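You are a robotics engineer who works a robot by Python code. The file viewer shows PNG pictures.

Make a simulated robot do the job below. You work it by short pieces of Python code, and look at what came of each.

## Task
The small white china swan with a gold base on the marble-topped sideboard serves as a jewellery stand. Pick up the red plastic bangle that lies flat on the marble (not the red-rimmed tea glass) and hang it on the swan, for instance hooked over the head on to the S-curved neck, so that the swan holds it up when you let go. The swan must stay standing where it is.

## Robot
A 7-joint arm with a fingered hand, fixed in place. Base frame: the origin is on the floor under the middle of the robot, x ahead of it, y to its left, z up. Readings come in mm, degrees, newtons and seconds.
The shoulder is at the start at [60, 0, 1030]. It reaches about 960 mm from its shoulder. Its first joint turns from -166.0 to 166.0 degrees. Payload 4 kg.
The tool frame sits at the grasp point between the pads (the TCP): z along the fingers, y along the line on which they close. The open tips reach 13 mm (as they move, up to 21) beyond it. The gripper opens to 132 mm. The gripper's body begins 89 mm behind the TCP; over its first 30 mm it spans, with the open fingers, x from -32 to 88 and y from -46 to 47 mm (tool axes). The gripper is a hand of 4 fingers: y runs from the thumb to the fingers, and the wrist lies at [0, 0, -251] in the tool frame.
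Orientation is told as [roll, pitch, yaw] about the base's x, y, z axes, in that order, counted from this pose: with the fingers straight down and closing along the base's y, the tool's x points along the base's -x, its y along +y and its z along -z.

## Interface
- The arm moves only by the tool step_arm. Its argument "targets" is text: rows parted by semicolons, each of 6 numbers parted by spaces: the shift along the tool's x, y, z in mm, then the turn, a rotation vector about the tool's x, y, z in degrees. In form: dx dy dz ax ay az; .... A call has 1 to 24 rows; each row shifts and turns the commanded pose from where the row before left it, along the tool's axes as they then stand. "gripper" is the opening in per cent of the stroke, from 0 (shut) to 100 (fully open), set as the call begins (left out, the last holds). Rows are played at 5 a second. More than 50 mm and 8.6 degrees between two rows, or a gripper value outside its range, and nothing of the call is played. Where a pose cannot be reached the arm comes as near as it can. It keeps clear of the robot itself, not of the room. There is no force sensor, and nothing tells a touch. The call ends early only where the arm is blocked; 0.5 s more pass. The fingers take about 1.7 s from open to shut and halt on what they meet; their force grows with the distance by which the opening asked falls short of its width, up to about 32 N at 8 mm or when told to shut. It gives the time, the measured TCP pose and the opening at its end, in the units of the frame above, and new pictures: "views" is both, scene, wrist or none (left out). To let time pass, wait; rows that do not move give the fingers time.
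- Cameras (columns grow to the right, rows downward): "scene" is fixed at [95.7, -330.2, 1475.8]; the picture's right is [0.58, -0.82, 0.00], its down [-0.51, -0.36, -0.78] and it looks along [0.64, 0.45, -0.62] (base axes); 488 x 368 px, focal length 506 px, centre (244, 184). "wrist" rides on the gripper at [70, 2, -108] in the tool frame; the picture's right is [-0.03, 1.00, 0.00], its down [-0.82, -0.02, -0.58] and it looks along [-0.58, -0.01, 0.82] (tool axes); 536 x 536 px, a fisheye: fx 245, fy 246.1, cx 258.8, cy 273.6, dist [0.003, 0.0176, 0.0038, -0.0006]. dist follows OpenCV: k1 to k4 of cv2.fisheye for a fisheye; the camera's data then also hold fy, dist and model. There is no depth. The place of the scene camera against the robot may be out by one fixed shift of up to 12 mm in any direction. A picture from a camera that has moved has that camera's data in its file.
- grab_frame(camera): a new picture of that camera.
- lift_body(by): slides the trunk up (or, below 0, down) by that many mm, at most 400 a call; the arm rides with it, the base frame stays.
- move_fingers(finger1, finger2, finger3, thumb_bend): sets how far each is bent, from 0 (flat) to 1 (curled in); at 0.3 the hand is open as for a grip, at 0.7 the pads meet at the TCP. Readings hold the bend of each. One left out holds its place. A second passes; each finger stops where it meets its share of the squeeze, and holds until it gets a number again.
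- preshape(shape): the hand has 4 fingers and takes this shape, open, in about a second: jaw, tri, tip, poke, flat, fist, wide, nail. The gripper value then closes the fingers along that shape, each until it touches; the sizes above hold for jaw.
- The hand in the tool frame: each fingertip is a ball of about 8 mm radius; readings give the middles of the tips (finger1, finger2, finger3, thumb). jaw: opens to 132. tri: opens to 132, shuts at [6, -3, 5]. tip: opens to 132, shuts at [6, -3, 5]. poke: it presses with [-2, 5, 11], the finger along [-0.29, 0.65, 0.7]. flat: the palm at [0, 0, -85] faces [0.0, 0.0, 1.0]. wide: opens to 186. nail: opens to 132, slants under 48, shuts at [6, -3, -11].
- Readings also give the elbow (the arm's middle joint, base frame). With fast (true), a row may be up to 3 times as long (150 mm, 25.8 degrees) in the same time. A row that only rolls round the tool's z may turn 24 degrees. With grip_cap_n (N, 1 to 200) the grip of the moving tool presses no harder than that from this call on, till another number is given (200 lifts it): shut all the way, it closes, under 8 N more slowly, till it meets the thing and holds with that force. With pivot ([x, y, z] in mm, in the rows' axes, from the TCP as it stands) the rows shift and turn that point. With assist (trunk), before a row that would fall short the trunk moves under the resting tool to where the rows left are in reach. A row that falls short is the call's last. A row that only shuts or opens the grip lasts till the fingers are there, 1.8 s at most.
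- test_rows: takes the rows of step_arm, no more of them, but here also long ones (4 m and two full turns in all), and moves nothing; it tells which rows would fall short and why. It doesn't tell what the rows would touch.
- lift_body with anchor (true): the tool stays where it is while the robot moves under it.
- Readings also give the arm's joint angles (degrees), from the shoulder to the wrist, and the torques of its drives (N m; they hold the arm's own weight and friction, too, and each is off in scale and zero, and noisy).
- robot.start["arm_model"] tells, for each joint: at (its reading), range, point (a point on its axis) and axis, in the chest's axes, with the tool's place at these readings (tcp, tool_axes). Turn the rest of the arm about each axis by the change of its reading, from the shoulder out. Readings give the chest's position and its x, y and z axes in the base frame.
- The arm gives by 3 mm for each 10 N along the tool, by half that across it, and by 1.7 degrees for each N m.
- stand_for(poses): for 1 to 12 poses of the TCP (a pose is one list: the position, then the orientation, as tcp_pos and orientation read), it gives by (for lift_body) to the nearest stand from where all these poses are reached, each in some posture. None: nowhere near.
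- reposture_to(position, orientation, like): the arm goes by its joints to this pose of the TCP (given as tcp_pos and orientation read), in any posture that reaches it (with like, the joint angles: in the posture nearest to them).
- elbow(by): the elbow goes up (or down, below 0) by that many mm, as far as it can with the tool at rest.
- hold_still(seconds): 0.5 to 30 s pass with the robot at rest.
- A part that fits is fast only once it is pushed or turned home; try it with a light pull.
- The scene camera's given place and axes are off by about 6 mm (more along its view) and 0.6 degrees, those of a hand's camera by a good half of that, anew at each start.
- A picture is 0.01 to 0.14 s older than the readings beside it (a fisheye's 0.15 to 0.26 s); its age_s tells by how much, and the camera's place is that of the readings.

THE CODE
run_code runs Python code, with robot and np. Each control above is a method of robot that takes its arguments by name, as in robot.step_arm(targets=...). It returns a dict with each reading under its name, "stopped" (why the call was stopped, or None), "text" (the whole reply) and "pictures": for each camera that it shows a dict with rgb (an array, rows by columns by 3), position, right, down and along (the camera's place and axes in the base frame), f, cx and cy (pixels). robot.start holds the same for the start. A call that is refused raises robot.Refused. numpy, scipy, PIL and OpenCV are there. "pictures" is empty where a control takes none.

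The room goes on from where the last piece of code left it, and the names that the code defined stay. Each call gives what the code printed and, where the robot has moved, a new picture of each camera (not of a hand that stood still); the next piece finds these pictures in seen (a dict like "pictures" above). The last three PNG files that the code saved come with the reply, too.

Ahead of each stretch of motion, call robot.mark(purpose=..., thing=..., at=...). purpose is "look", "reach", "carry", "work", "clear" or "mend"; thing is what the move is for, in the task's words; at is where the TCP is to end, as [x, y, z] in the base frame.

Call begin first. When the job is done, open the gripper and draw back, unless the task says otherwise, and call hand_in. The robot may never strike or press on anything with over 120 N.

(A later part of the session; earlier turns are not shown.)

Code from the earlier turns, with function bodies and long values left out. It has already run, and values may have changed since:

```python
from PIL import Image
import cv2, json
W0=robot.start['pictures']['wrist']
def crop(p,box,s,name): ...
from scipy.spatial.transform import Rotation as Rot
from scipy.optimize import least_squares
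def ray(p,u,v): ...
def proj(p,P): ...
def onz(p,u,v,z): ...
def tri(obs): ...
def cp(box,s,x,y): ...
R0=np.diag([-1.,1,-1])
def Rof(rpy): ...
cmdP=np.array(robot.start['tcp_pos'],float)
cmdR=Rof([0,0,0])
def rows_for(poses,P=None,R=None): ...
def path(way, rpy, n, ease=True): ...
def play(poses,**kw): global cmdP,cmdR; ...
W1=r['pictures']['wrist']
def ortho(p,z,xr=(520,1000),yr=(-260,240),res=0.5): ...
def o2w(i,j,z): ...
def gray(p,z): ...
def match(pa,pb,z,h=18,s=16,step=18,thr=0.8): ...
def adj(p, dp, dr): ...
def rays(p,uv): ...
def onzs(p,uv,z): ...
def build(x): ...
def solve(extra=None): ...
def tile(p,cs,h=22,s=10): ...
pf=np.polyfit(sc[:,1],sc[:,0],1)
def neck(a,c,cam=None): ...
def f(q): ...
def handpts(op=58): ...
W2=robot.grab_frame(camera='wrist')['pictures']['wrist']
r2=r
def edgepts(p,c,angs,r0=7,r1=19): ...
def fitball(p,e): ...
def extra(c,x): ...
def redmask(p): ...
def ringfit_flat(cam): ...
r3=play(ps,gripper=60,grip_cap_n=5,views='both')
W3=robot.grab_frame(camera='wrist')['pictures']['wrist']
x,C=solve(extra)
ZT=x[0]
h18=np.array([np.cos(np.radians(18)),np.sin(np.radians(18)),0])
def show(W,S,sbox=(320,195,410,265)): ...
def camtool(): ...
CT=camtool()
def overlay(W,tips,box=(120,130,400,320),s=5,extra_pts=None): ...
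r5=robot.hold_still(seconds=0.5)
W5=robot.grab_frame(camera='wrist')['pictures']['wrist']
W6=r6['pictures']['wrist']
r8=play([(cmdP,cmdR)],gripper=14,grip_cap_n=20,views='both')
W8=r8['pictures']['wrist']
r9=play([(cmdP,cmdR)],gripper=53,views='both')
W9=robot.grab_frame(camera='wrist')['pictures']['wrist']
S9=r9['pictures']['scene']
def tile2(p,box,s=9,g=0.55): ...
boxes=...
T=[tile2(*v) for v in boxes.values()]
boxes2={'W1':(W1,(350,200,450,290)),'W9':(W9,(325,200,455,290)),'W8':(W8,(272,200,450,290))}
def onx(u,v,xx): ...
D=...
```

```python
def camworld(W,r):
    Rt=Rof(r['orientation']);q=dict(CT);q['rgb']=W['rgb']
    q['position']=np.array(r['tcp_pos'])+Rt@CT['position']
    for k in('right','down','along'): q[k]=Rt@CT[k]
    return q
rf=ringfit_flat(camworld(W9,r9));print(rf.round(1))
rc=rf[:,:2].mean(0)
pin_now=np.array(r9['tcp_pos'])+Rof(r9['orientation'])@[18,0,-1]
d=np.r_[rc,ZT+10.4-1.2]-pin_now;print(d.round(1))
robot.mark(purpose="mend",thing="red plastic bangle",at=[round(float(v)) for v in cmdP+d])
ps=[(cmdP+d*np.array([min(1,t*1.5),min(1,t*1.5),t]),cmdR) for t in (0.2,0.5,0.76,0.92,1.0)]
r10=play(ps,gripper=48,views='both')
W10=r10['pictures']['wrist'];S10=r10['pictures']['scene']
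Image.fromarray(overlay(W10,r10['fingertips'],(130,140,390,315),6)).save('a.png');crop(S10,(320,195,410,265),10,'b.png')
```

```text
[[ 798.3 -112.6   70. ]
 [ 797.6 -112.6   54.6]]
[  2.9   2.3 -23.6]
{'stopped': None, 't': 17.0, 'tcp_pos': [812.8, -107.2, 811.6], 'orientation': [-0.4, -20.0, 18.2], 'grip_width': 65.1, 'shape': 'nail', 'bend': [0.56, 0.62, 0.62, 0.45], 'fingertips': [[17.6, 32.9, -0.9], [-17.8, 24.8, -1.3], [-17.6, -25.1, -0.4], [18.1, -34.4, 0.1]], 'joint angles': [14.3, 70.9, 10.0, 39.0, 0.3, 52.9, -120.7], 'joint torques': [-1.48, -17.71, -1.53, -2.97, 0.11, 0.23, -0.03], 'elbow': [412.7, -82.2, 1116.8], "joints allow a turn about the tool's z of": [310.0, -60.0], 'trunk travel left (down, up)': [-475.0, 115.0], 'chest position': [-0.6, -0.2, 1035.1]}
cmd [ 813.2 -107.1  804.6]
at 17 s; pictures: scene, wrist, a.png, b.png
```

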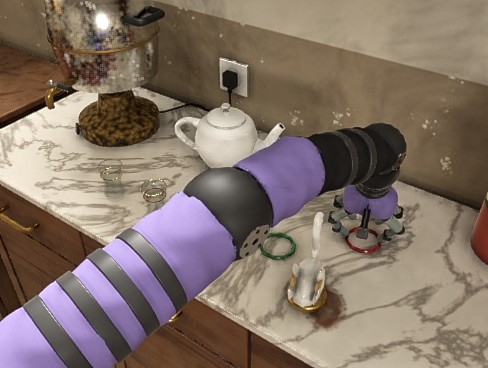

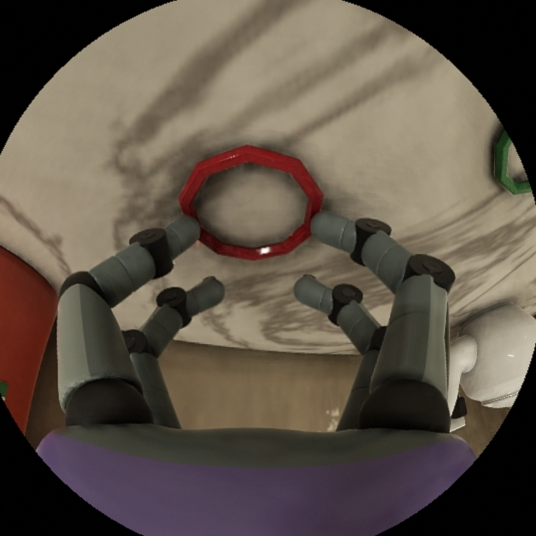

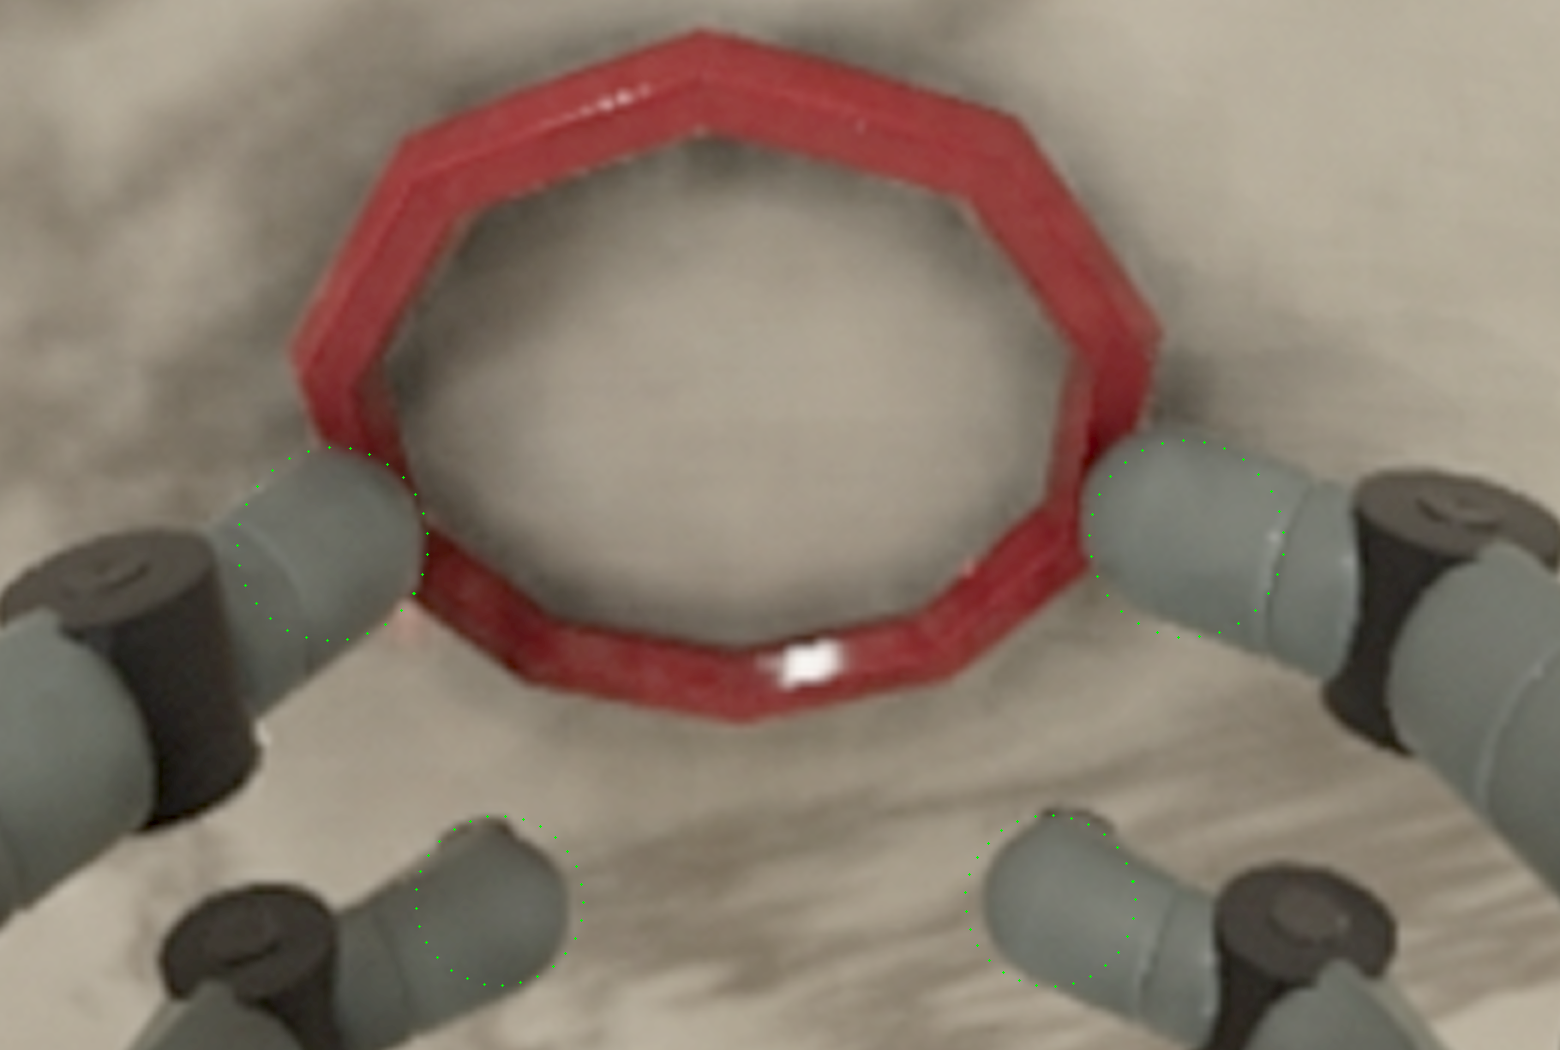

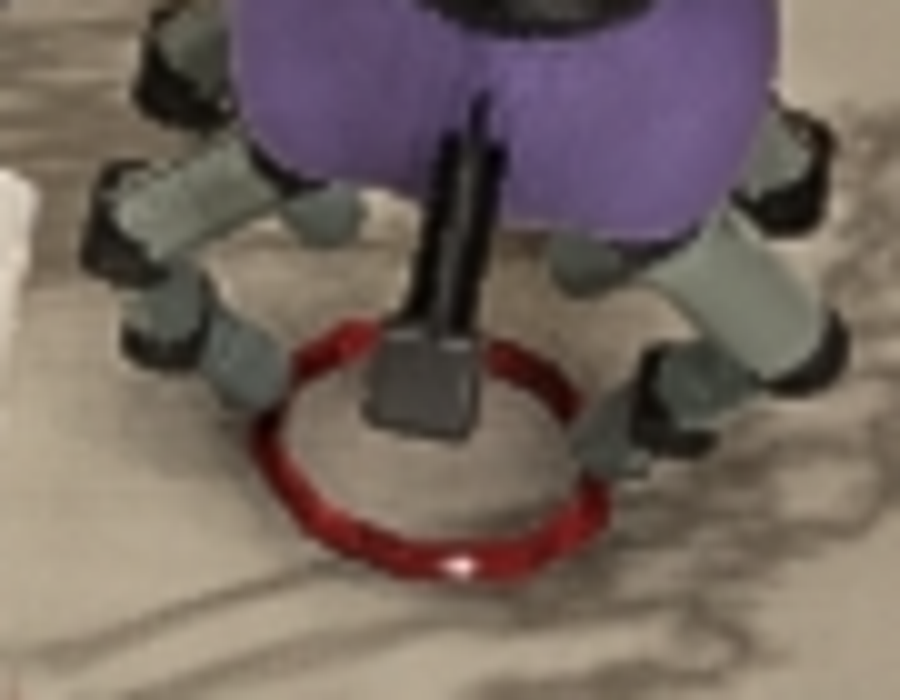

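```python
W10b=robot.grab_frame(camera='wrist')['pictures']['wrist']
from scipy.ndimage import map_coordinates, gaussian_filter
RC=32.2;RT=3.4
def ringpts(c,R,n=6):
    V=np.array([[RC*np.cos(a),RC*np.sin(a),0] for a in np.radians(np.arange(0,361,36))])
    P=np.vstack([V[i]+(V[i+1]-V[i])*t for i in range(10) for t in (np.arange(n)+.5)/n])
    T=np.vstack([(V[i+1]-V[i])/np.linalg.norm(V[i+1]-V[i]) for i in range(10) for t in range(n)])
    return c+P@R.T,T@R.T
def redness(W):
    im=W['rgb'].astype(float);return gaussian_filter(im[...,0]/(im[...,1]+3),0.4)
def fitring(W,c,R,cam=None,iters=6,verbose=True):
    cam=cam or CT;red=redness(W);c=np.array(c,float)
    for it in range(iters):
        P,T=ringpts(c,R);v=P-cam['position'];v/=np.linalg.norm(v,axis=1)[:,None]
        n=np.cross(T,v);n/=np.linalg.norm(n,axis=1)[:,None]
        ss=np.arange(-11,11.01,0.1);obs=[]
        for i in range(len(P)):
            uv=proj(cam,P[i]+ss[:,None]*n[i]);val=map_coordinates(red,[uv[:,1],uv[:,0]],order=1)>1.9
            k=np.where(val)[0]
            if len(k)==0 or k[0]==0 or k[-1]==len(ss)-1 or k[-1]-k[0]+1!=len(k): continue
            w=len(k)*0.1
            if w<5.2 or w>8.6: continue
            obs.append((i,uv[k].mean(0),w))
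        idx=[o[0] for o in obs];U=np.array([o[1] for o in obs]);dr=rays(cam,U);dr/=np.linalg.norm(dr,axis=1)[:,None]
        def f(q):
            P,T=ringpts(c+q[:3],Rot.from_rotvec(q[3:]).as_matrix()@R);m=np.cross(T[idx],dr);m/=np.linalg.norm(m,axis=1)[:,None]
            return np.sum((P[idx]-cam['position'])*m,1)
        s=least_squares(f,np.zeros(6),loss='soft_l1',f_scale=0.3);c=c+s.x[:3];R=Rot.from_rotvec(s.x[3:]).as_matrix()@R
    if verbose: print('n',len(idx),'rms',np.sqrt(np.mean(s.fun**2)).round(2),'w',np.median([o[2] for o in obs]).round(1),'centre',c.round(1),'xyz deg',Rot.from_matrix(R).as_euler('xyz',degrees=True).round(1))
    return c,R
for W,r in((W2,r2),(W3,r3),(W5,r5),(W9,r9),(W10b,r10)):
    Rt=Rof(r['orientation']);P=np.array(r['tcp_pos'])
    c,R=fitring(W,Rt.T@(np.array([797.5,-113.5,795.2])-P),Rt.T@Rof([0,0,18]))
    print('   world',(P+Rt@c).round(1),'normal',(Rt@R[:,2]).round(3),'tips in ring frame',((np.array(r['fingertips'])[[0,3]]-c)@R).round(1).tolist())
Image.fromarray(overlay(W10b,r10['fingertips'],(130,140,390,315),6,ringpts(c,R)[0])).save('a.png')
```

```text
n 58 rms 0.11 w 6.7 centre [26.7 -0.2 54.9] xyz deg [ 0.7 19.3  0.5]
   world [ 796.6 -113.8  795.4] normal [ 0.011 -0.002 -1.   ] tips in ring frame [[7.9, 49.0, -50.1], [7.6, -50.2, -49.8]]
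n 57 rms 0.12 w 6.8 centre [22.   0.5 10.3] xyz deg [ 0.7 19.9  0.4]
   world [ 796.9 -113.   795.8] normal [ 0.003 -0.003 -1.   ] tips in ring frame [[-1.0, 46.9, -6.6], [-1.5, -48.1, -6.5]]
n 54 rms 0.22 w 6.9 centre [20.2  1.6 11.6] xyz deg [ 0.9 19.5  0.5]
   world [ 795.  -110.9  795.6] normal [ 0.008 -0.003 -1.   ] tips in ring frame [[-0.0, 37.9, -7.4], [0.4, -38.3, -6.1]]
n 57 rms 0.13 w 6.7 centre [25.5  1.2 26.2] xyz deg [ 0.7 19.5  0.5]
   world [ 796.8 -112.9  796.4] normal [ 0.008 -0.005 -1.   ] tips in ring frame [[0.6, 42.1, -24.2], [-0.3, -43.9, -24.5]]
n 50 rms 0.19 w 6.8 centre [22.3 -3.2  9.4] xyz deg [-0.1 19.9  0. ]
   world [ 796.9 -115.8  795.2] normal [ 0.004 -0.004 -1.   ] tips in ring frame [[-0.9, 36.1, -11.2], [-0.9, -31.2, -10.2]]
at 17 s; pictures: a.png
```

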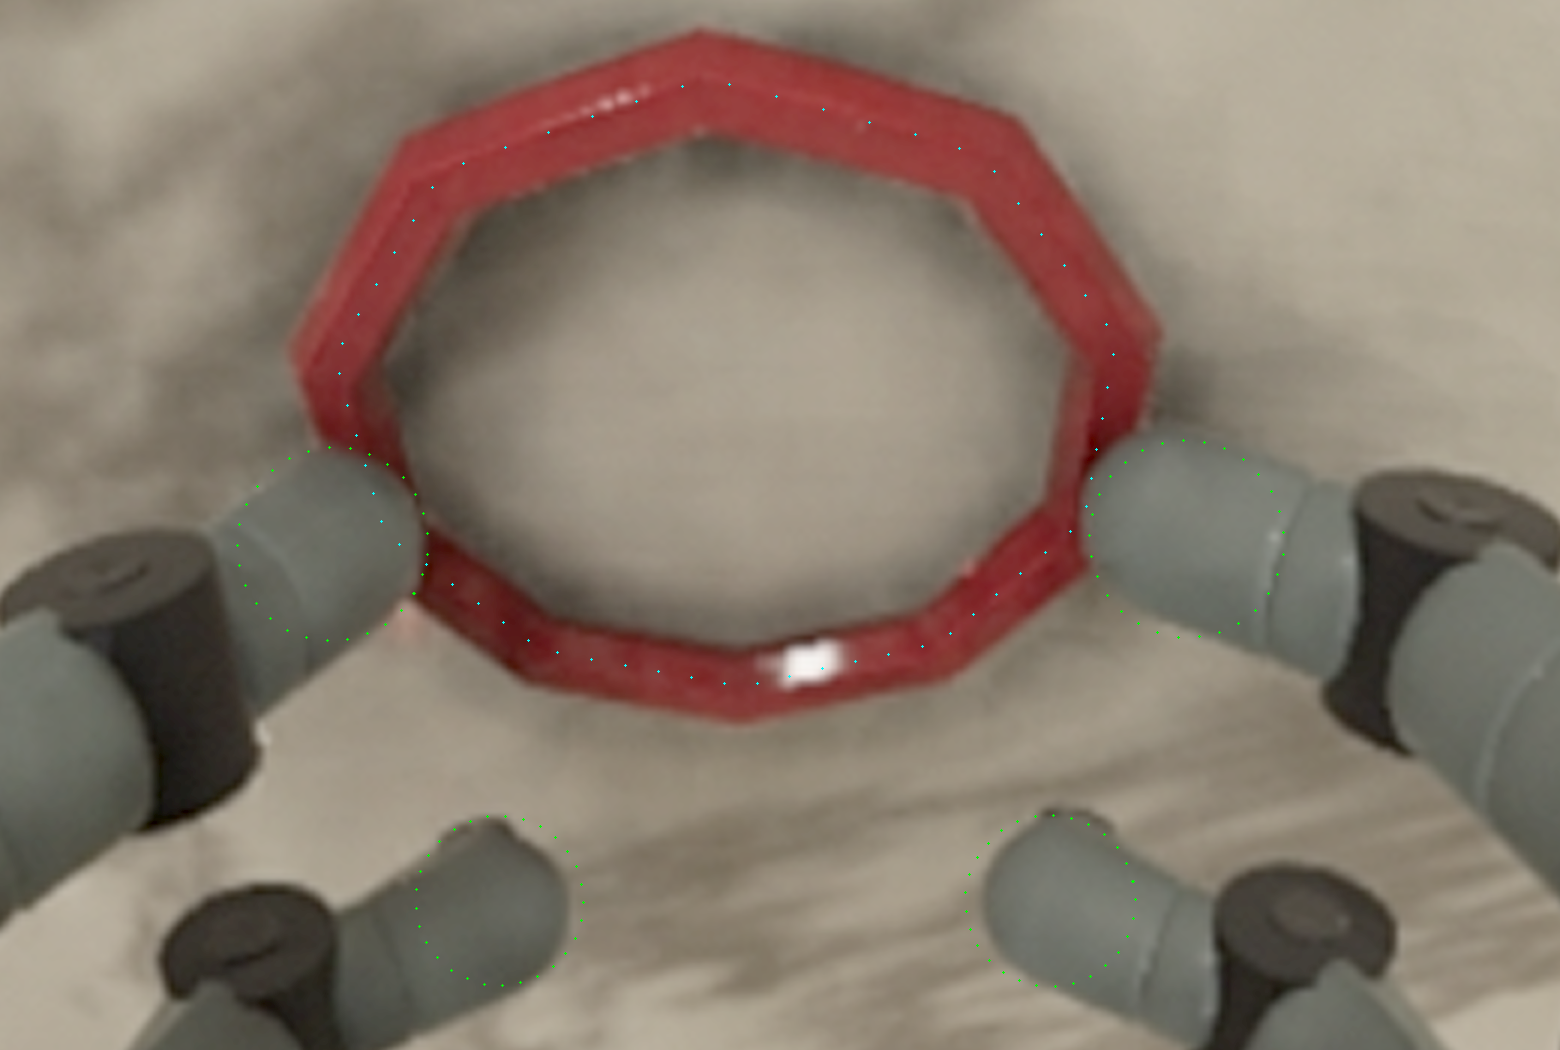

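```python
def slants(caps,r,box,s):
    for cap,i,xx in caps:
        j=onx(*cp(box,s,*cap),xx);t=np.array(r['fingertips'][i]);v=t[1:]-j[1:];sg=np.sign(t[1])
        al=np.arctan2(-sg*v[0],v[1]);nl=t+np.r_[0,sg*(-8.5*np.sin(al)+7*np.cos(al)),8.5*np.cos(al)+7*np.sin(al)]
        print(i,j.round(1),'len',np.linalg.norm(v).round(1),'slant',np.degrees(al).round(0),'nail tip in ring frame',((nl-c)@R).round(1))
slants([((112,575),3,27),((1460,512),0,27),((248,938),2,-9),((1305,918),1,-9)],r10,(130,140),6)
slants([((277,313),3,27),((1005,290),0,27)],r9,(50,130),3)
slants([((330,310),3,27),((893,294),0,27)],r8,(50,130),3)
```

```text
3 [ 27.  -42.3 -22.2] len 23.6 slant 20.0 nail tip in ring frame [ -4.4 -35.   -0.5]
0 [ 27.   48.4 -15.6] len 21.3 slant 46.0 nail tip in ring frame [-4.7 34.7 -0.9]
2 [ -9.  -42.8 -15.9] len 23.6 slant 49.0 nail tip in ring frame [-37.9 -20.1 -12.6]
1 [ -9.   43.3 -15.2] len 23.2 slant 53.0 nail tip in ring frame [-37.7  25.4 -13.6]
3 [ 27.  -46.  -20.4] len 23.4 slant 9.0 nail tip in ring frame [ -5.7 -44.8   0.9]
0 [ 27.   53.6 -16.5] len 22.6 slant 26.0 nail tip in ring frame [-6.  49.3  3.3]
3 [ 27.  -37.9 -20.6] len 22.2 slant 65.0 nail tip in ring frame [  0.3  -9.9 -11.2]
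0 [ 27.   35.5 -19.2] len 20.9 slant 68.0 nail tip in ring frame [ -0.4  14.2 -11.8]
at 17 s; pictures: none, as the robot has not moved
```

```python
piv=cmdP+cmdR@[18,-34,0]
def about(P,R,piv,axis,deg):
    Q=Rot.from_rotvec(np.radians(deg)*np.array(axis,float)).as_matrix();return piv+Q@(P-piv),Q@R
ps=[]
for t in (0.5,1.0):
    P,Rn=about(cmdP,cmdR,piv,h18,-2.2*t);ps.append((P+[0,0,1.2*t],Rn))
r11=play(ps+[ps[-1]],gripper=36,grip_cap_n=7,views='both')
W11=r11['pictures']['wrist'];S11=r11['pictures']['scene']
c,R=fitring(W11,c,R);print('tips in ring frame',((np.array(r11['fingertips'])[[0,3]]-c)@R).round(1).tolist())
Image.fromarray(overlay(W11,r11['fingertips'],(130,140,390,315),6,ringpts(c,R)[0])).save('a.png');crop(S11,(320,195,410,265),10,'b.png')
```

```text
{'stopped': None, 't': 17.7, 'tcp_pos': [813.8, -105.5, 810.8], 'orientation': [-2.2, -19.9, 18.5], 'grip_width': 64.3, 'shape': 'nail', 'bend': [0.56, 0.59, 0.59, 0.44], 'fingertips': [[17.3, 32.8, -0.6], [-17.7, 28.9, -1.3], [-17.6, -28.7, -0.7], [18.1, -34.4, 0.1]], 'joint angles': [13.5, 69.8, 8.9, 41.2, -0.5, 50.8, -119.7], 'joint torques': [-1.16, -18.69, -1.99, -2.76, -0.07, 0.08, 0.03], 'elbow': [409.5, -78.2, 1125.2], "joints allow a turn about the tool's z of": [310.0, -60.0], 'trunk travel left (down, up)': [-475.0, 115.0], 'chest position': [-0.5, -0.2, 1035.0]}
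cmd [ 813.2 -106.9  804.5]
n 50 rms 0.15 w 6.8 centre [22.2 -3.1  8.5] xyz deg [-1.2 19.7 -0.2]
tips in ring frame [[-1.6, 36.1, -9.5], [-0.9, -31.1, -9.9]]
at 18 s; pictures: scene, wrist, a.png, b.png
```

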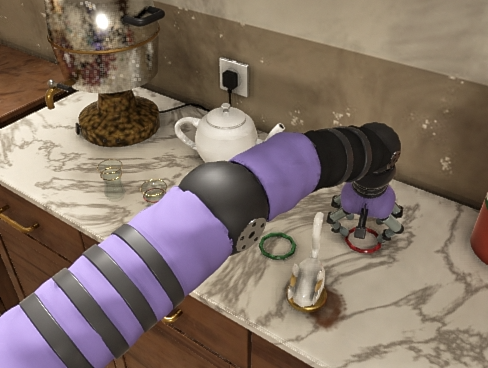

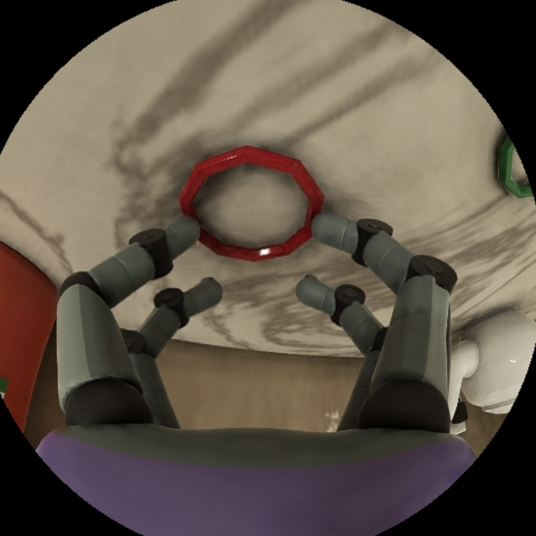

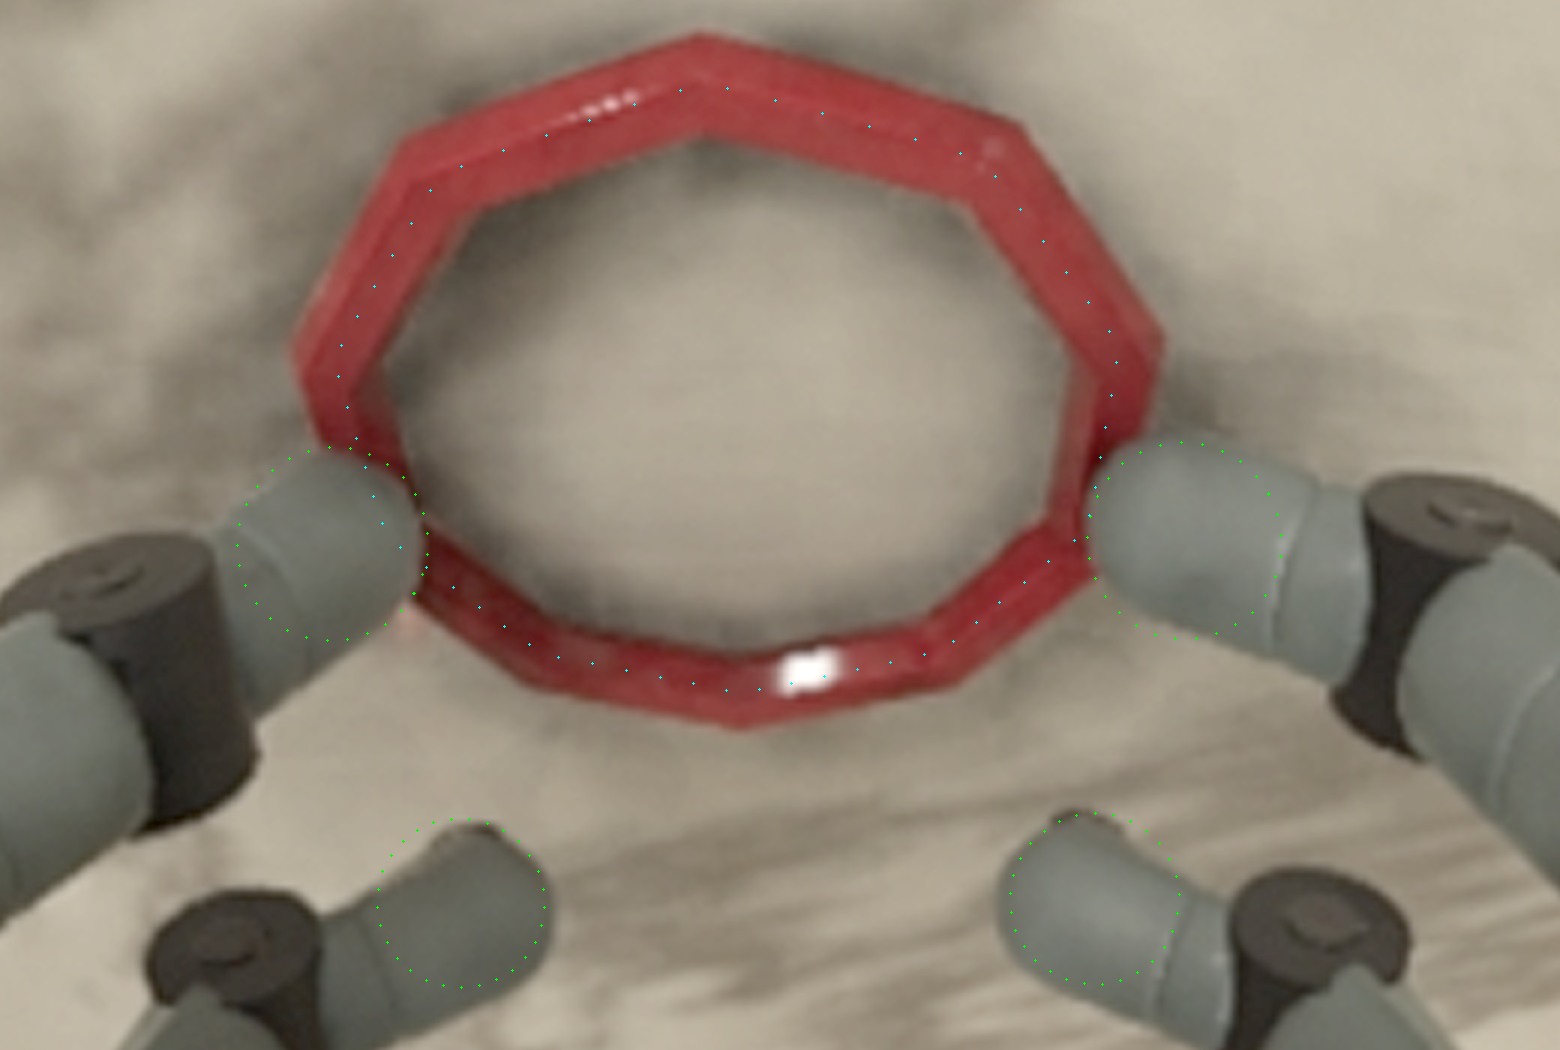

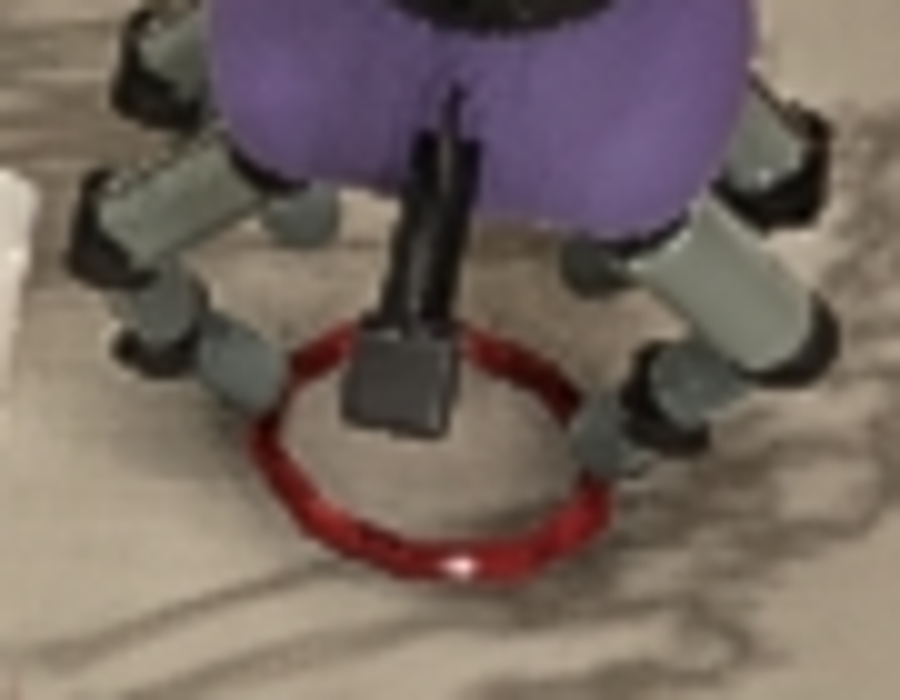

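```python
robot.mark(purpose="carry",thing="red plastic bangle",at=[650,-82,880])
p0=cmdP.copy()
r12=play([(p0+[0,0,dz],cmdR) for dz in (2.5,6,11,18,25)],views='both')
W12=r12['pictures']['wrist'];S12=r12['pictures']['scene']
try:
    c,R=fitring(W12,c,R);print('tips in ring frame',((np.array(r12['fingertips'])[[0,3]]-c)@R).round(1).tolist())
except Exception as e: print(e)
Image.fromarray(overlay(W12,r12['fingertips'],(130,140,390,315),6,ringpts(c,R)[0])).save('a.png');crop(S12,(320,195,410,265),10,'b.png')
```

```text
{'stopped': None, 't': 19.2, 'tcp_pos': [813.3, -106.9, 830.1], 'orientation': [-2.2, -19.9, 18.5], 'grip_width': 56.7, 'shape': 'nail', 'bend': [0.58, 0.58, 0.58, 0.4], 'fingertips': [[17.5, 32.1, -8.0], [-18.4, 33.3, -8.1], [-18.3, -32.2, -8.6], [19.3, -34.2, -6.9]], 'joint angles': [13.6, 68.2, 9.1, 41.2, -0.6, 52.5, -119.5], 'joint torques': [-1.06, -25.29, -1.13, -6.46, 0.31, -0.25, -0.02], 'elbow': [406.0, -77.4, 1130.9], "joints allow a turn about the tool's z of": [310.0, -60.0], 'trunk travel left (down, up)': [-475.0, 115.0], 'chest position': [0.1, -0.2, 1036.4]}
cmd [ 813.2 -106.9  829.5]
n 58 rms 0.12 w 6.7 centre [28.5 -2.5 25.7] xyz deg [-1.4 19.4  0.4]
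tips in ring frame [[1.1, 35.6, -34.5], [1.9, -30.8, -34.7]]
at 19 s; pictures: scene, wrist, a.png, b.png
```

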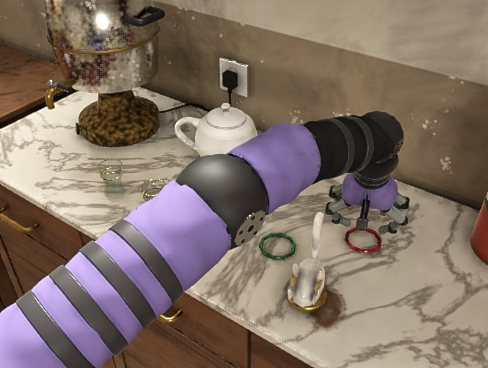

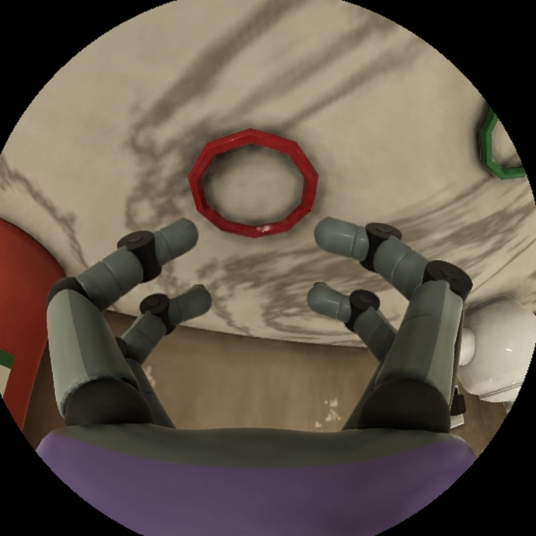

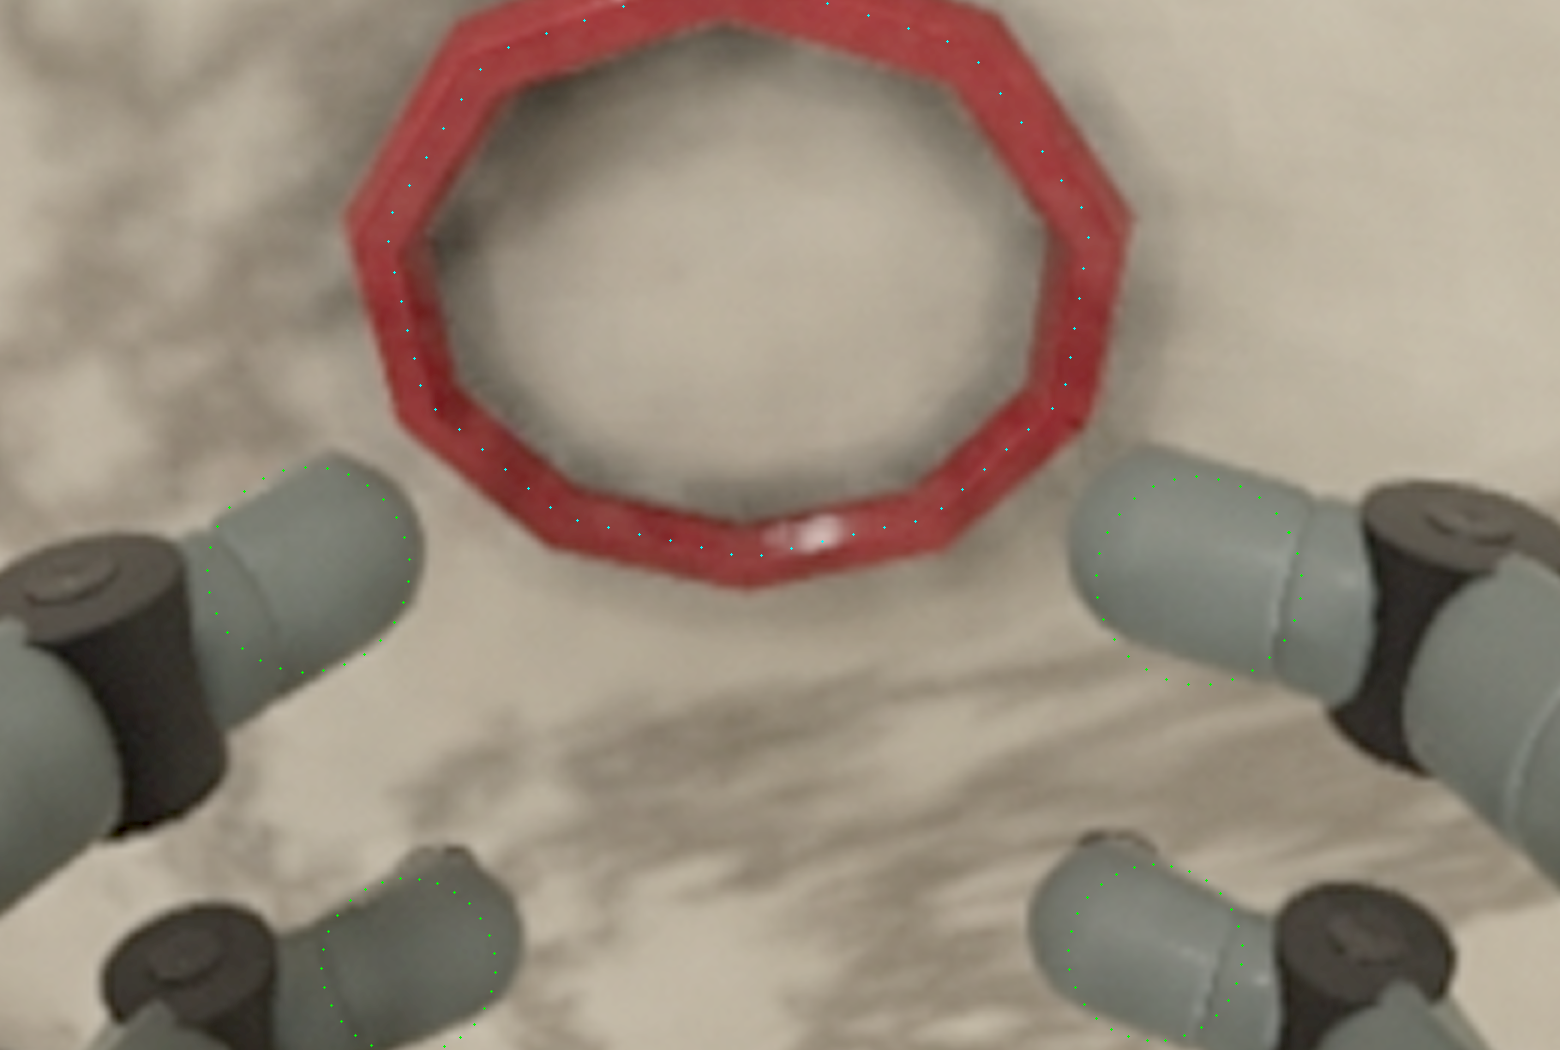

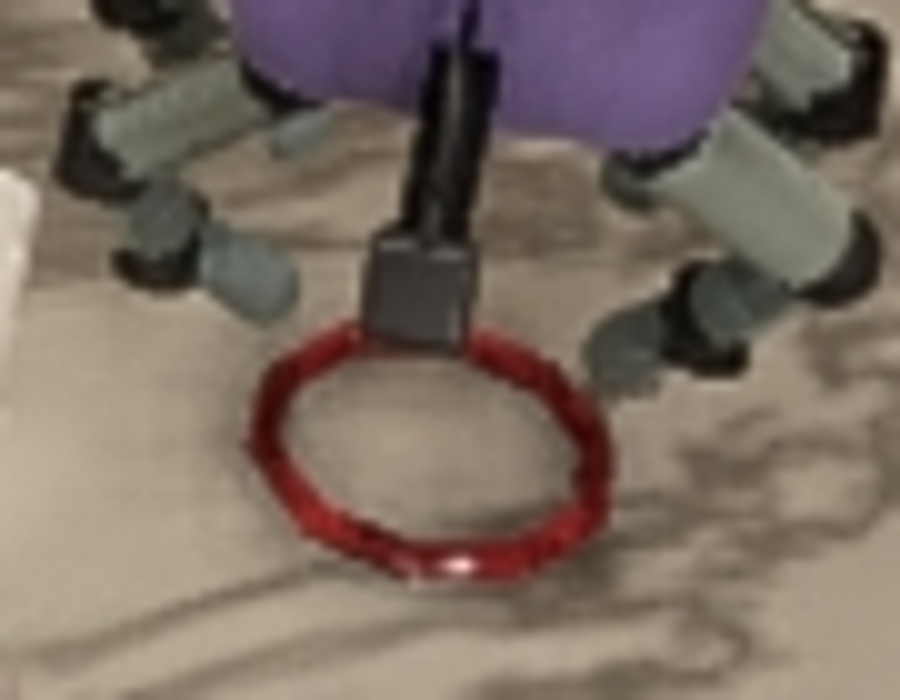

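```python
print(x[0])
s=least_squares(lambda q:(lambda uv:(uv[:,0]-np.polyval(pf,uv[:,1]))[:-1])(proj(C['S'],neck(*q))),[20,-80]);N=neck(*s.x);SW=s.x;print(s.x);print(N.round(1))
hs=np.array([np.cos(np.radians(SW[0])),np.sin(np.radians(SW[0])),0]);ns=np.array([-hs[1],hs[0],0])
# body as an ellipsoid fitted to its outlines in the scene and wrist pictures
oS=[cp((280,200),9,*q) for q in [(180,575),(215,540),(265,520),(350,540),(385,580),(403,640),(403,720),(385,820),(340,900),(300,948),(215,965),(150,935),(118,895)]]
oW=[cp((0,20),5,*q) for q in [(512,92),(560,150),(595,230),(615,320),(616,420),(602,515),(530,580),(415,535),(360,475),(333,425),(308,320),(310,250)]]
def ell_res(q):
    c=np.r_[q[:2],q[2]];A=np.array([hs/q[3],ns/q[4],np.array([0,0,1])/q[5]]);out=[]
    for cam,o in((C['S'],oS),(C['W1'],oW)):
        d=rays(cam,o)@A.T;p=A@(cam['position']-c);d/=np.linalg.norm(d,axis=1)[:,None]
        out.append((np.linalg.norm(np.cross(d,p),axis=1)-1)*28)
    return np.concatenate(out)
e=least_squares(ell_res,[615,-95,830,50,27,27]);EL=e.x;print('body',EL.round(1),e.fun.round(1))
print('neck in swan frame',np.c_[(N-EL[:3])@hs,(N-EL[:3])@ns,N[:,2]].round(1))
th,ph=np.meshgrid(np.linspace(0,np.pi,15),np.linspace(0,2*np.pi,24))
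BODY=EL[:3]+(EL[3]*np.cos(th)).reshape(-1,1)*hs+(EL[4]*np.sin(th)*np.cos(ph)).reshape(-1,1)*ns+(EL[5]*np.sin(th)*np.sin(ph)).reshape(-1,1)*np.array([0,0,1])
def handpts2():
    pts=[]
    for sx in(18,-18):
        for sy in(1,-1):
            for (y,z,r_) in[(37,-5,10),(56,-18,11),(62,-34,11),(66,-52,13),(48,-70,13)]: pts.append((sx,sy*y,z,r_))
    for x_ in(-12,12):
        for y_ in(-24,0,24): pts.append((x_,y_,-108,26))
    pts.append((72,2,-112,22));pts.append((45,0,-125,14))
    return np.array(pts,float)
def clear(p,R):
    H=handpts2();Q=p+H[:,:3]@R.T
    return round(min((np.linalg.norm(Q[:,None]-N[None],axis=2)-H[:,3:4]-7).min(),(np.linalg.norm(Q[:,None]-BODY[None],axis=2)-H[:,3:4]).min()))
Rt=Rof(r12['orientation']);ring0=np.array(r12['tcp_pos'])+Rt@c;print('ring',ring0.round(1))
goal=np.array([724.,-178,0])
def forkpose(xy,pitch,h,tz=-5):
    Rn=Rof([0,pitch,18]);return np.r_[xy[:2],ZT+10.6+h]-Rn@[18,0,tz],Rn
ps=[forkpose(ring0+24*h18,-25,14),forkpose(ring0+24*h18,-25,0)]+[forkpose(ring0+(goal-ring0)*t+18*h18,-25+22*t**1.5,0) for t in(.25,.5,.75,1)]+[forkpose(goal-18*h18,0,12),forkpose(goal-18*h18,0,-3),forkpose(goal-18*h18,0,60)]
for p,Rn in ps: print(p.round(0),clear(p,Rn),np.linalg.norm(p-251.4*Rn[:,2]-[60,0,1030]).round(0))
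print(robot.test_rows(targets=rows_for(ps)[0])['text'])
```

```text
791.8216722619081
[ 24.64173082 -84.0409591 ]
[[657.9 -80.4 844.7]
 [665.3 -77.  861.9]
 [658.  -80.4 883.6]
 [650.7 -83.7 902.4]
 [652.8 -82.8 916.8]
 [657.5 -80.6 926.5]
 [665.3 -77.  928.4]
 [673.6 -73.2 926.1]
 [685.4 -67.8 920.1]]
body [617.  -93.1 831.9  50.8  28.3  21.6] [-3.  -1.7 -0.4  1.9  2.3  1.1 -1.1 -1.8 -2.  -0.5  0.1  1.1  1.6  1.2
  1.2  0.4 -0.6 -1.6 -0.4  0.3  0.8  1.5  1.3 -0.8 -2.7]
neck in swan frame [[ 42.5  -5.5 844.7]
 [ 50.6  -5.5 861.9]
 [ 42.6  -5.5 883.6]
 [ 34.6  -5.5 902.4]
 [ 36.9  -5.5 916.8]
 [ 42.   -5.5 926.5]
 [ 50.6  -5.5 928.4]
 [ 59.7  -5.5 926.1]
 [ 72.7  -5.5 920.1]]
ring [ 797.2 -116.   796.3]
[ 838. -103.  819.] 57 690.0
[ 838. -103.  805.] 60 690.0
[ 814. -120.  805.] 54 680.0
[ 795. -136.  803.] 54 684.0
[ 777. -151.  801.] 50 693.0
[ 758. -167.  798.] 44 707.0
[ 724. -178.  809.] 29 688.0
[ 724. -178.  794.] 27 688.0
[ 724. -178.  857.] 31 692.0
every row is in reach
fingertips at the last pose, as now bent (base frame): [[697.0, -153.0, 869.0], [732.0, -143.0, 870.0], [751.0, -202.0, 869.0], [717.0, -216.0, 866.0]]
at 19 s; pictures: scene, wrist
```

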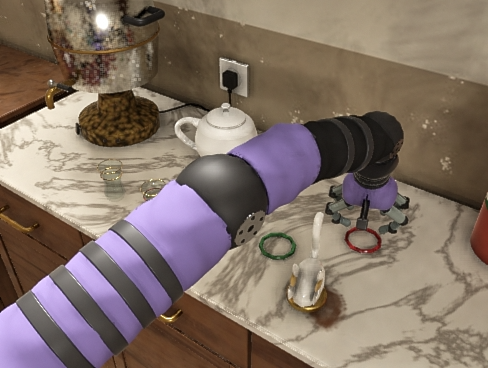

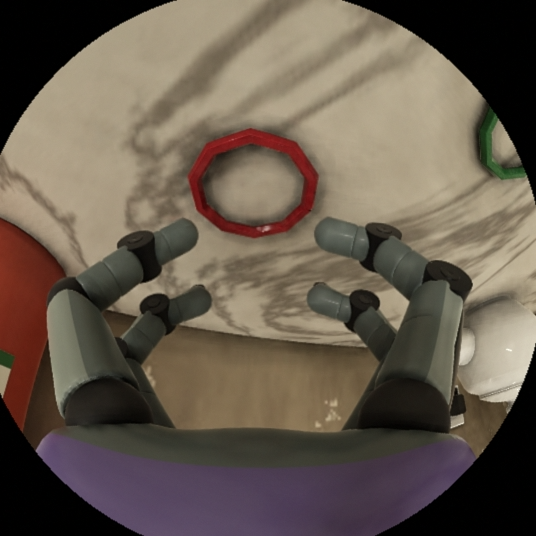

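```python
OFF=np.array([0.2,0,1.0])  # measured minus commanded
def tween(p1,R1,n,bow=np.zeros(3),P0=None,Rs=None):
    P0=cmdP if P0 is None else P0;Rs=cmdR if Rs is None else Rs
    rv=Rot.from_matrix(R1@Rs.T).as_rotvec();out=[]
    for i in range(1,n+1):
        t=i/n;t=0.35*t+0.65*(0.5-0.5*np.cos(np.pi*t))
        out.append((P0+(p1-P0)*t+bow*4*t*(1-t),Rot.from_rotvec(rv*t).as_matrix()@Rs))
    return out
p1,R1=forkpose(ring0+26*h18,-25,9)
robot.mark(purpose="mend",thing="red plastic bangle",at=[round(float(v)) for v in p1])
r13=play(tween(p1-OFF,R1,5,np.array([0,0,4.])),gripper=45,grip_cap_n=12,views='both')
W13=r13['pictures']['wrist'];S13=r13['pictures']['scene']
def ringnow(W,r,guess,yaw=18):
    Rt=Rof(r['orientation']);P=np.array(r['tcp_pos'])
    c,R=fitring(W,Rt.T@(np.array(guess)-P),Rt.T@Rof([0,0,yaw]))
    print('world',(P+Rt@c).round(1),'yaw',Rot.from_matrix(Rt@R@R0).as_euler('xyz',degrees=True).round(1));print('tips in ring frame',((np.array(r['fingertips'])-c)@R).round(1).tolist())
    return c,R,P+Rt@c
c,R,rw=ringnow(W13,r13,ring0)
Image.fromarray(overlay(W13,r13['fingertips'],(110,100,410,330),5,ringpts(c,R)[0])).save('a.png')
```

```text
{'stopped': None, 't': 20.9, 'tcp_pos': [841.0, -103.9, 813.8], 'orientation': [-0.2, -25.0, 17.8], 'grip_width': 59.2, 'shape': 'nail', 'bend': [0.54, 0.53, 0.53, 0.4], 'fingertips': [[17.3, 37.7, -2.9], [-18.3, 38.4, -3.0], [-18.7, -38.2, -2.6], [19.3, -38.1, -3.3]], 'joint angles': [14.5, 73.9, 11.9, 33.6, 1.3, 51.0, -121.8], 'joint torques': [-1.31, -26.19, -0.39, -5.77, 0.43, -0.39, -0.04], 'elbow': [416.9, -86.0, 1096.7], "joints allow a turn about the tool's z of": [310.0, -50.0], 'trunk travel left (down, up)': [-475.0, 115.0], 'chest position': [-0.0, -0.3, 1036.4]}
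cmd [ 839.3 -102.3  813.5]
n 57 rms 0.11 w 6.9 centre [47.6  0.6 -2. ] xyz deg [ 0.2 23.9  0.3]
world [ 799.  -116.8  795.5] yaw [-0.3 -1.1 17.5]
tips in ring frame [[-27.1, 37.2, -13.1], [-59.6, 38.0, -27.7], [-60.5, -38.6, -27.3], [-25.5, -38.6, -12.6]]
at 21 s; pictures: scene, wrist, a.png
```

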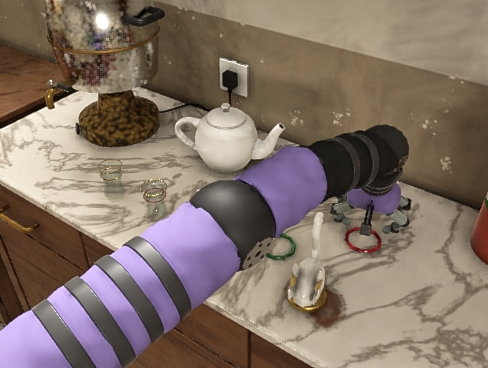

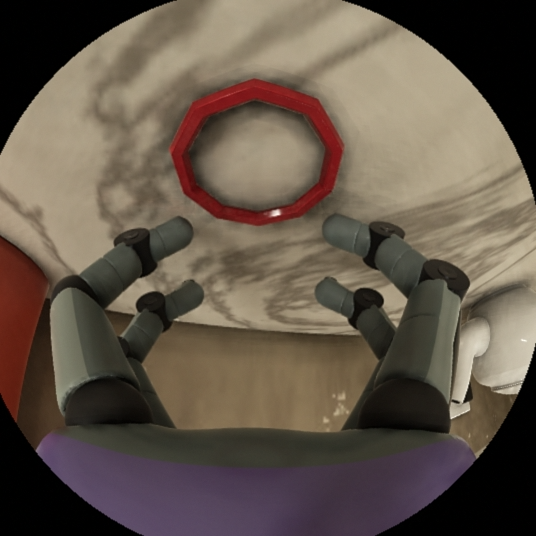

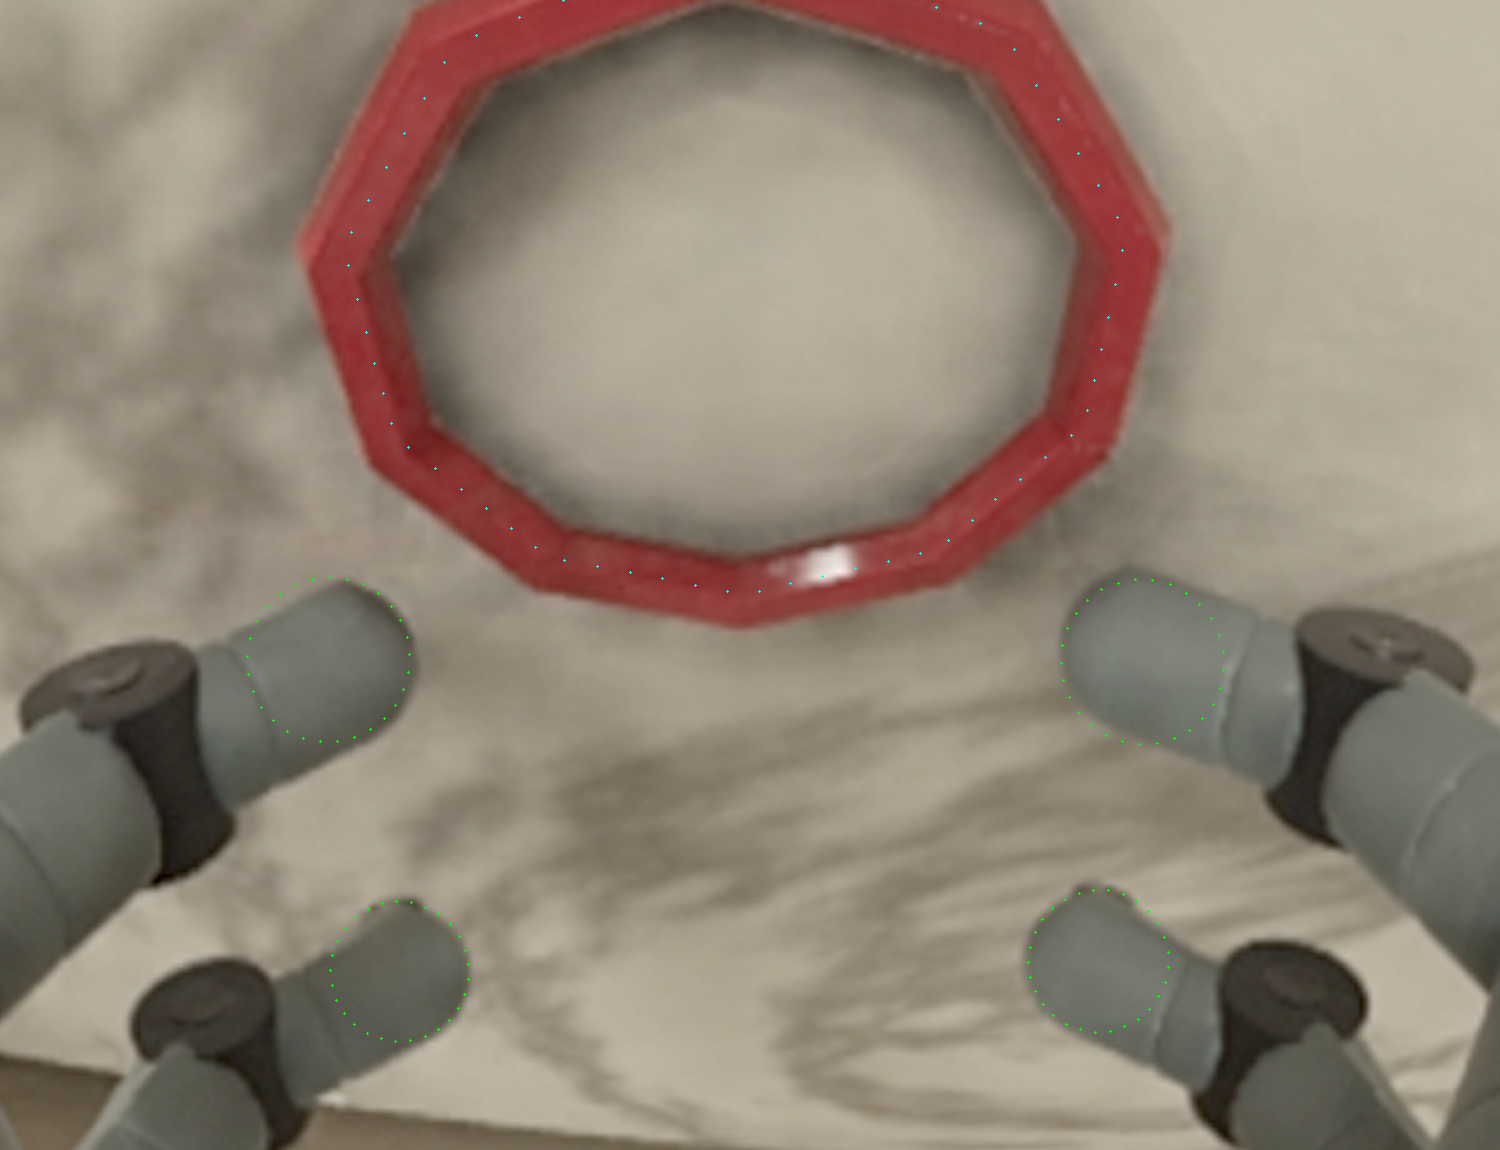

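```python
OFF=np.array([1.0,-0.8,0.5]);ring0=np.array([798.,-116.4,0])
def fk(xy,pitch,h):
    p,Rn=forkpose(xy,pitch,h,tz=-9.6);return p-OFF,Rn
a=ring0+26*h18;b=goal+20.7*h18
ps=[fk(a,-25,8),fk(a,-25,3),fk(a,-25,0.6),fk(a-2.5*h18,-25,0.3)]
a2=a-5*h18
for i in range(0,9):
    t=i/8;t=0.45*t+0.55*(0.5-0.5*np.cos(np.pi*t))
    ps.append(fk(a2+(b-a2)*t,-25+15.5*t**1.2,0.3))
print([round(np.linalg.norm(p+OFF-251.4*Rn[:,2]-[60,0,1030])) for p,Rn in ps],[clear(*q) for q in ps])
t=robot.test_rows(targets=rows_for(ps)[0])['text'];print(t)
if t.startswith('every'):
    robot.mark(purpose="mend",thing="red plastic bangle",at=[round(float(v)) for v in ps[-1][0]])
    r14=play(ps,gripper=38,views='both')
    W14=r14['pictures']['wrist'];S14=r14['pictures']['scene']
    c,R,rw=ringnow(W14,r14,goal+[0,0,795.3])
    Image.fromarray(overlay(W14,r14['fingertips'],(110,100,410,330),5,ringpts(c,R)[0])).save('a.png');crop(S14,(280,170,440,330),6,'b.png')
```

```text
[694, 694, 694, 692, 690, 688, 686, 684, 684, 684, 685, 686, 686] [62, 61, 61, 59, 58, 58, 59, 56, 55, 55, 49, 45, 43]
every row is in reach
fingertips at the last pose, as now bent (base frame): [[733.0, -135.0, 797.0], [766.0, -124.0, 803.0], [790.0, -196.0, 803.0], [755.0, -207.0, 797.0]]
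{'stopped': None, 't': 23.9, 'tcp_pos': [760.7, -166.2, 796.8], 'orientation': [-0.2, -9.4, 17.8], 'grip_width': 49.2, 'shape': 'nail', 'bend': [0.58, 0.58, 0.58, 0.43], 'fingertips': [[18.5, 32.4, -9.0], [-17.8, 33.4, -9.0], [-17.5, -33.4, -8.6], [19.0, -31.9, -9.2]], 'joint angles': [17.5, 70.6, 7.8, 39.7, -2.5, 61.8, -122.2], 'joint torques': [-1.58, -24.84, -1.54, -6.66, 0.11, 0.1, 0.04], 'elbow': [405.2, -102.7, 1119.7], "joints allow a turn about the tool's z of": [310.0, -50.0], 'trunk travel left (down, up)': [-475.0, 115.0], 'chest position': [0.3, -0.1, 1036.4]}
cmd [ 761.1 -164.8  795.7]
n 59 rms 0.11 w 6.8 centre [42.4  0.7 -5.1] xyz deg [-0.   8.4 -2.2]
world [ 719.8 -178.5  794.9] yaw [-0.5 -0.9 20. ]
tips in ring frame [[-24.3, 30.7, -7.6], [-60.2, 30.3, -12.9], [-57.4, -36.4, -12.1], [-21.3, -33.5, -7.3]]
at 24 s; pictures: scene, wrist, a.png, b.png
```

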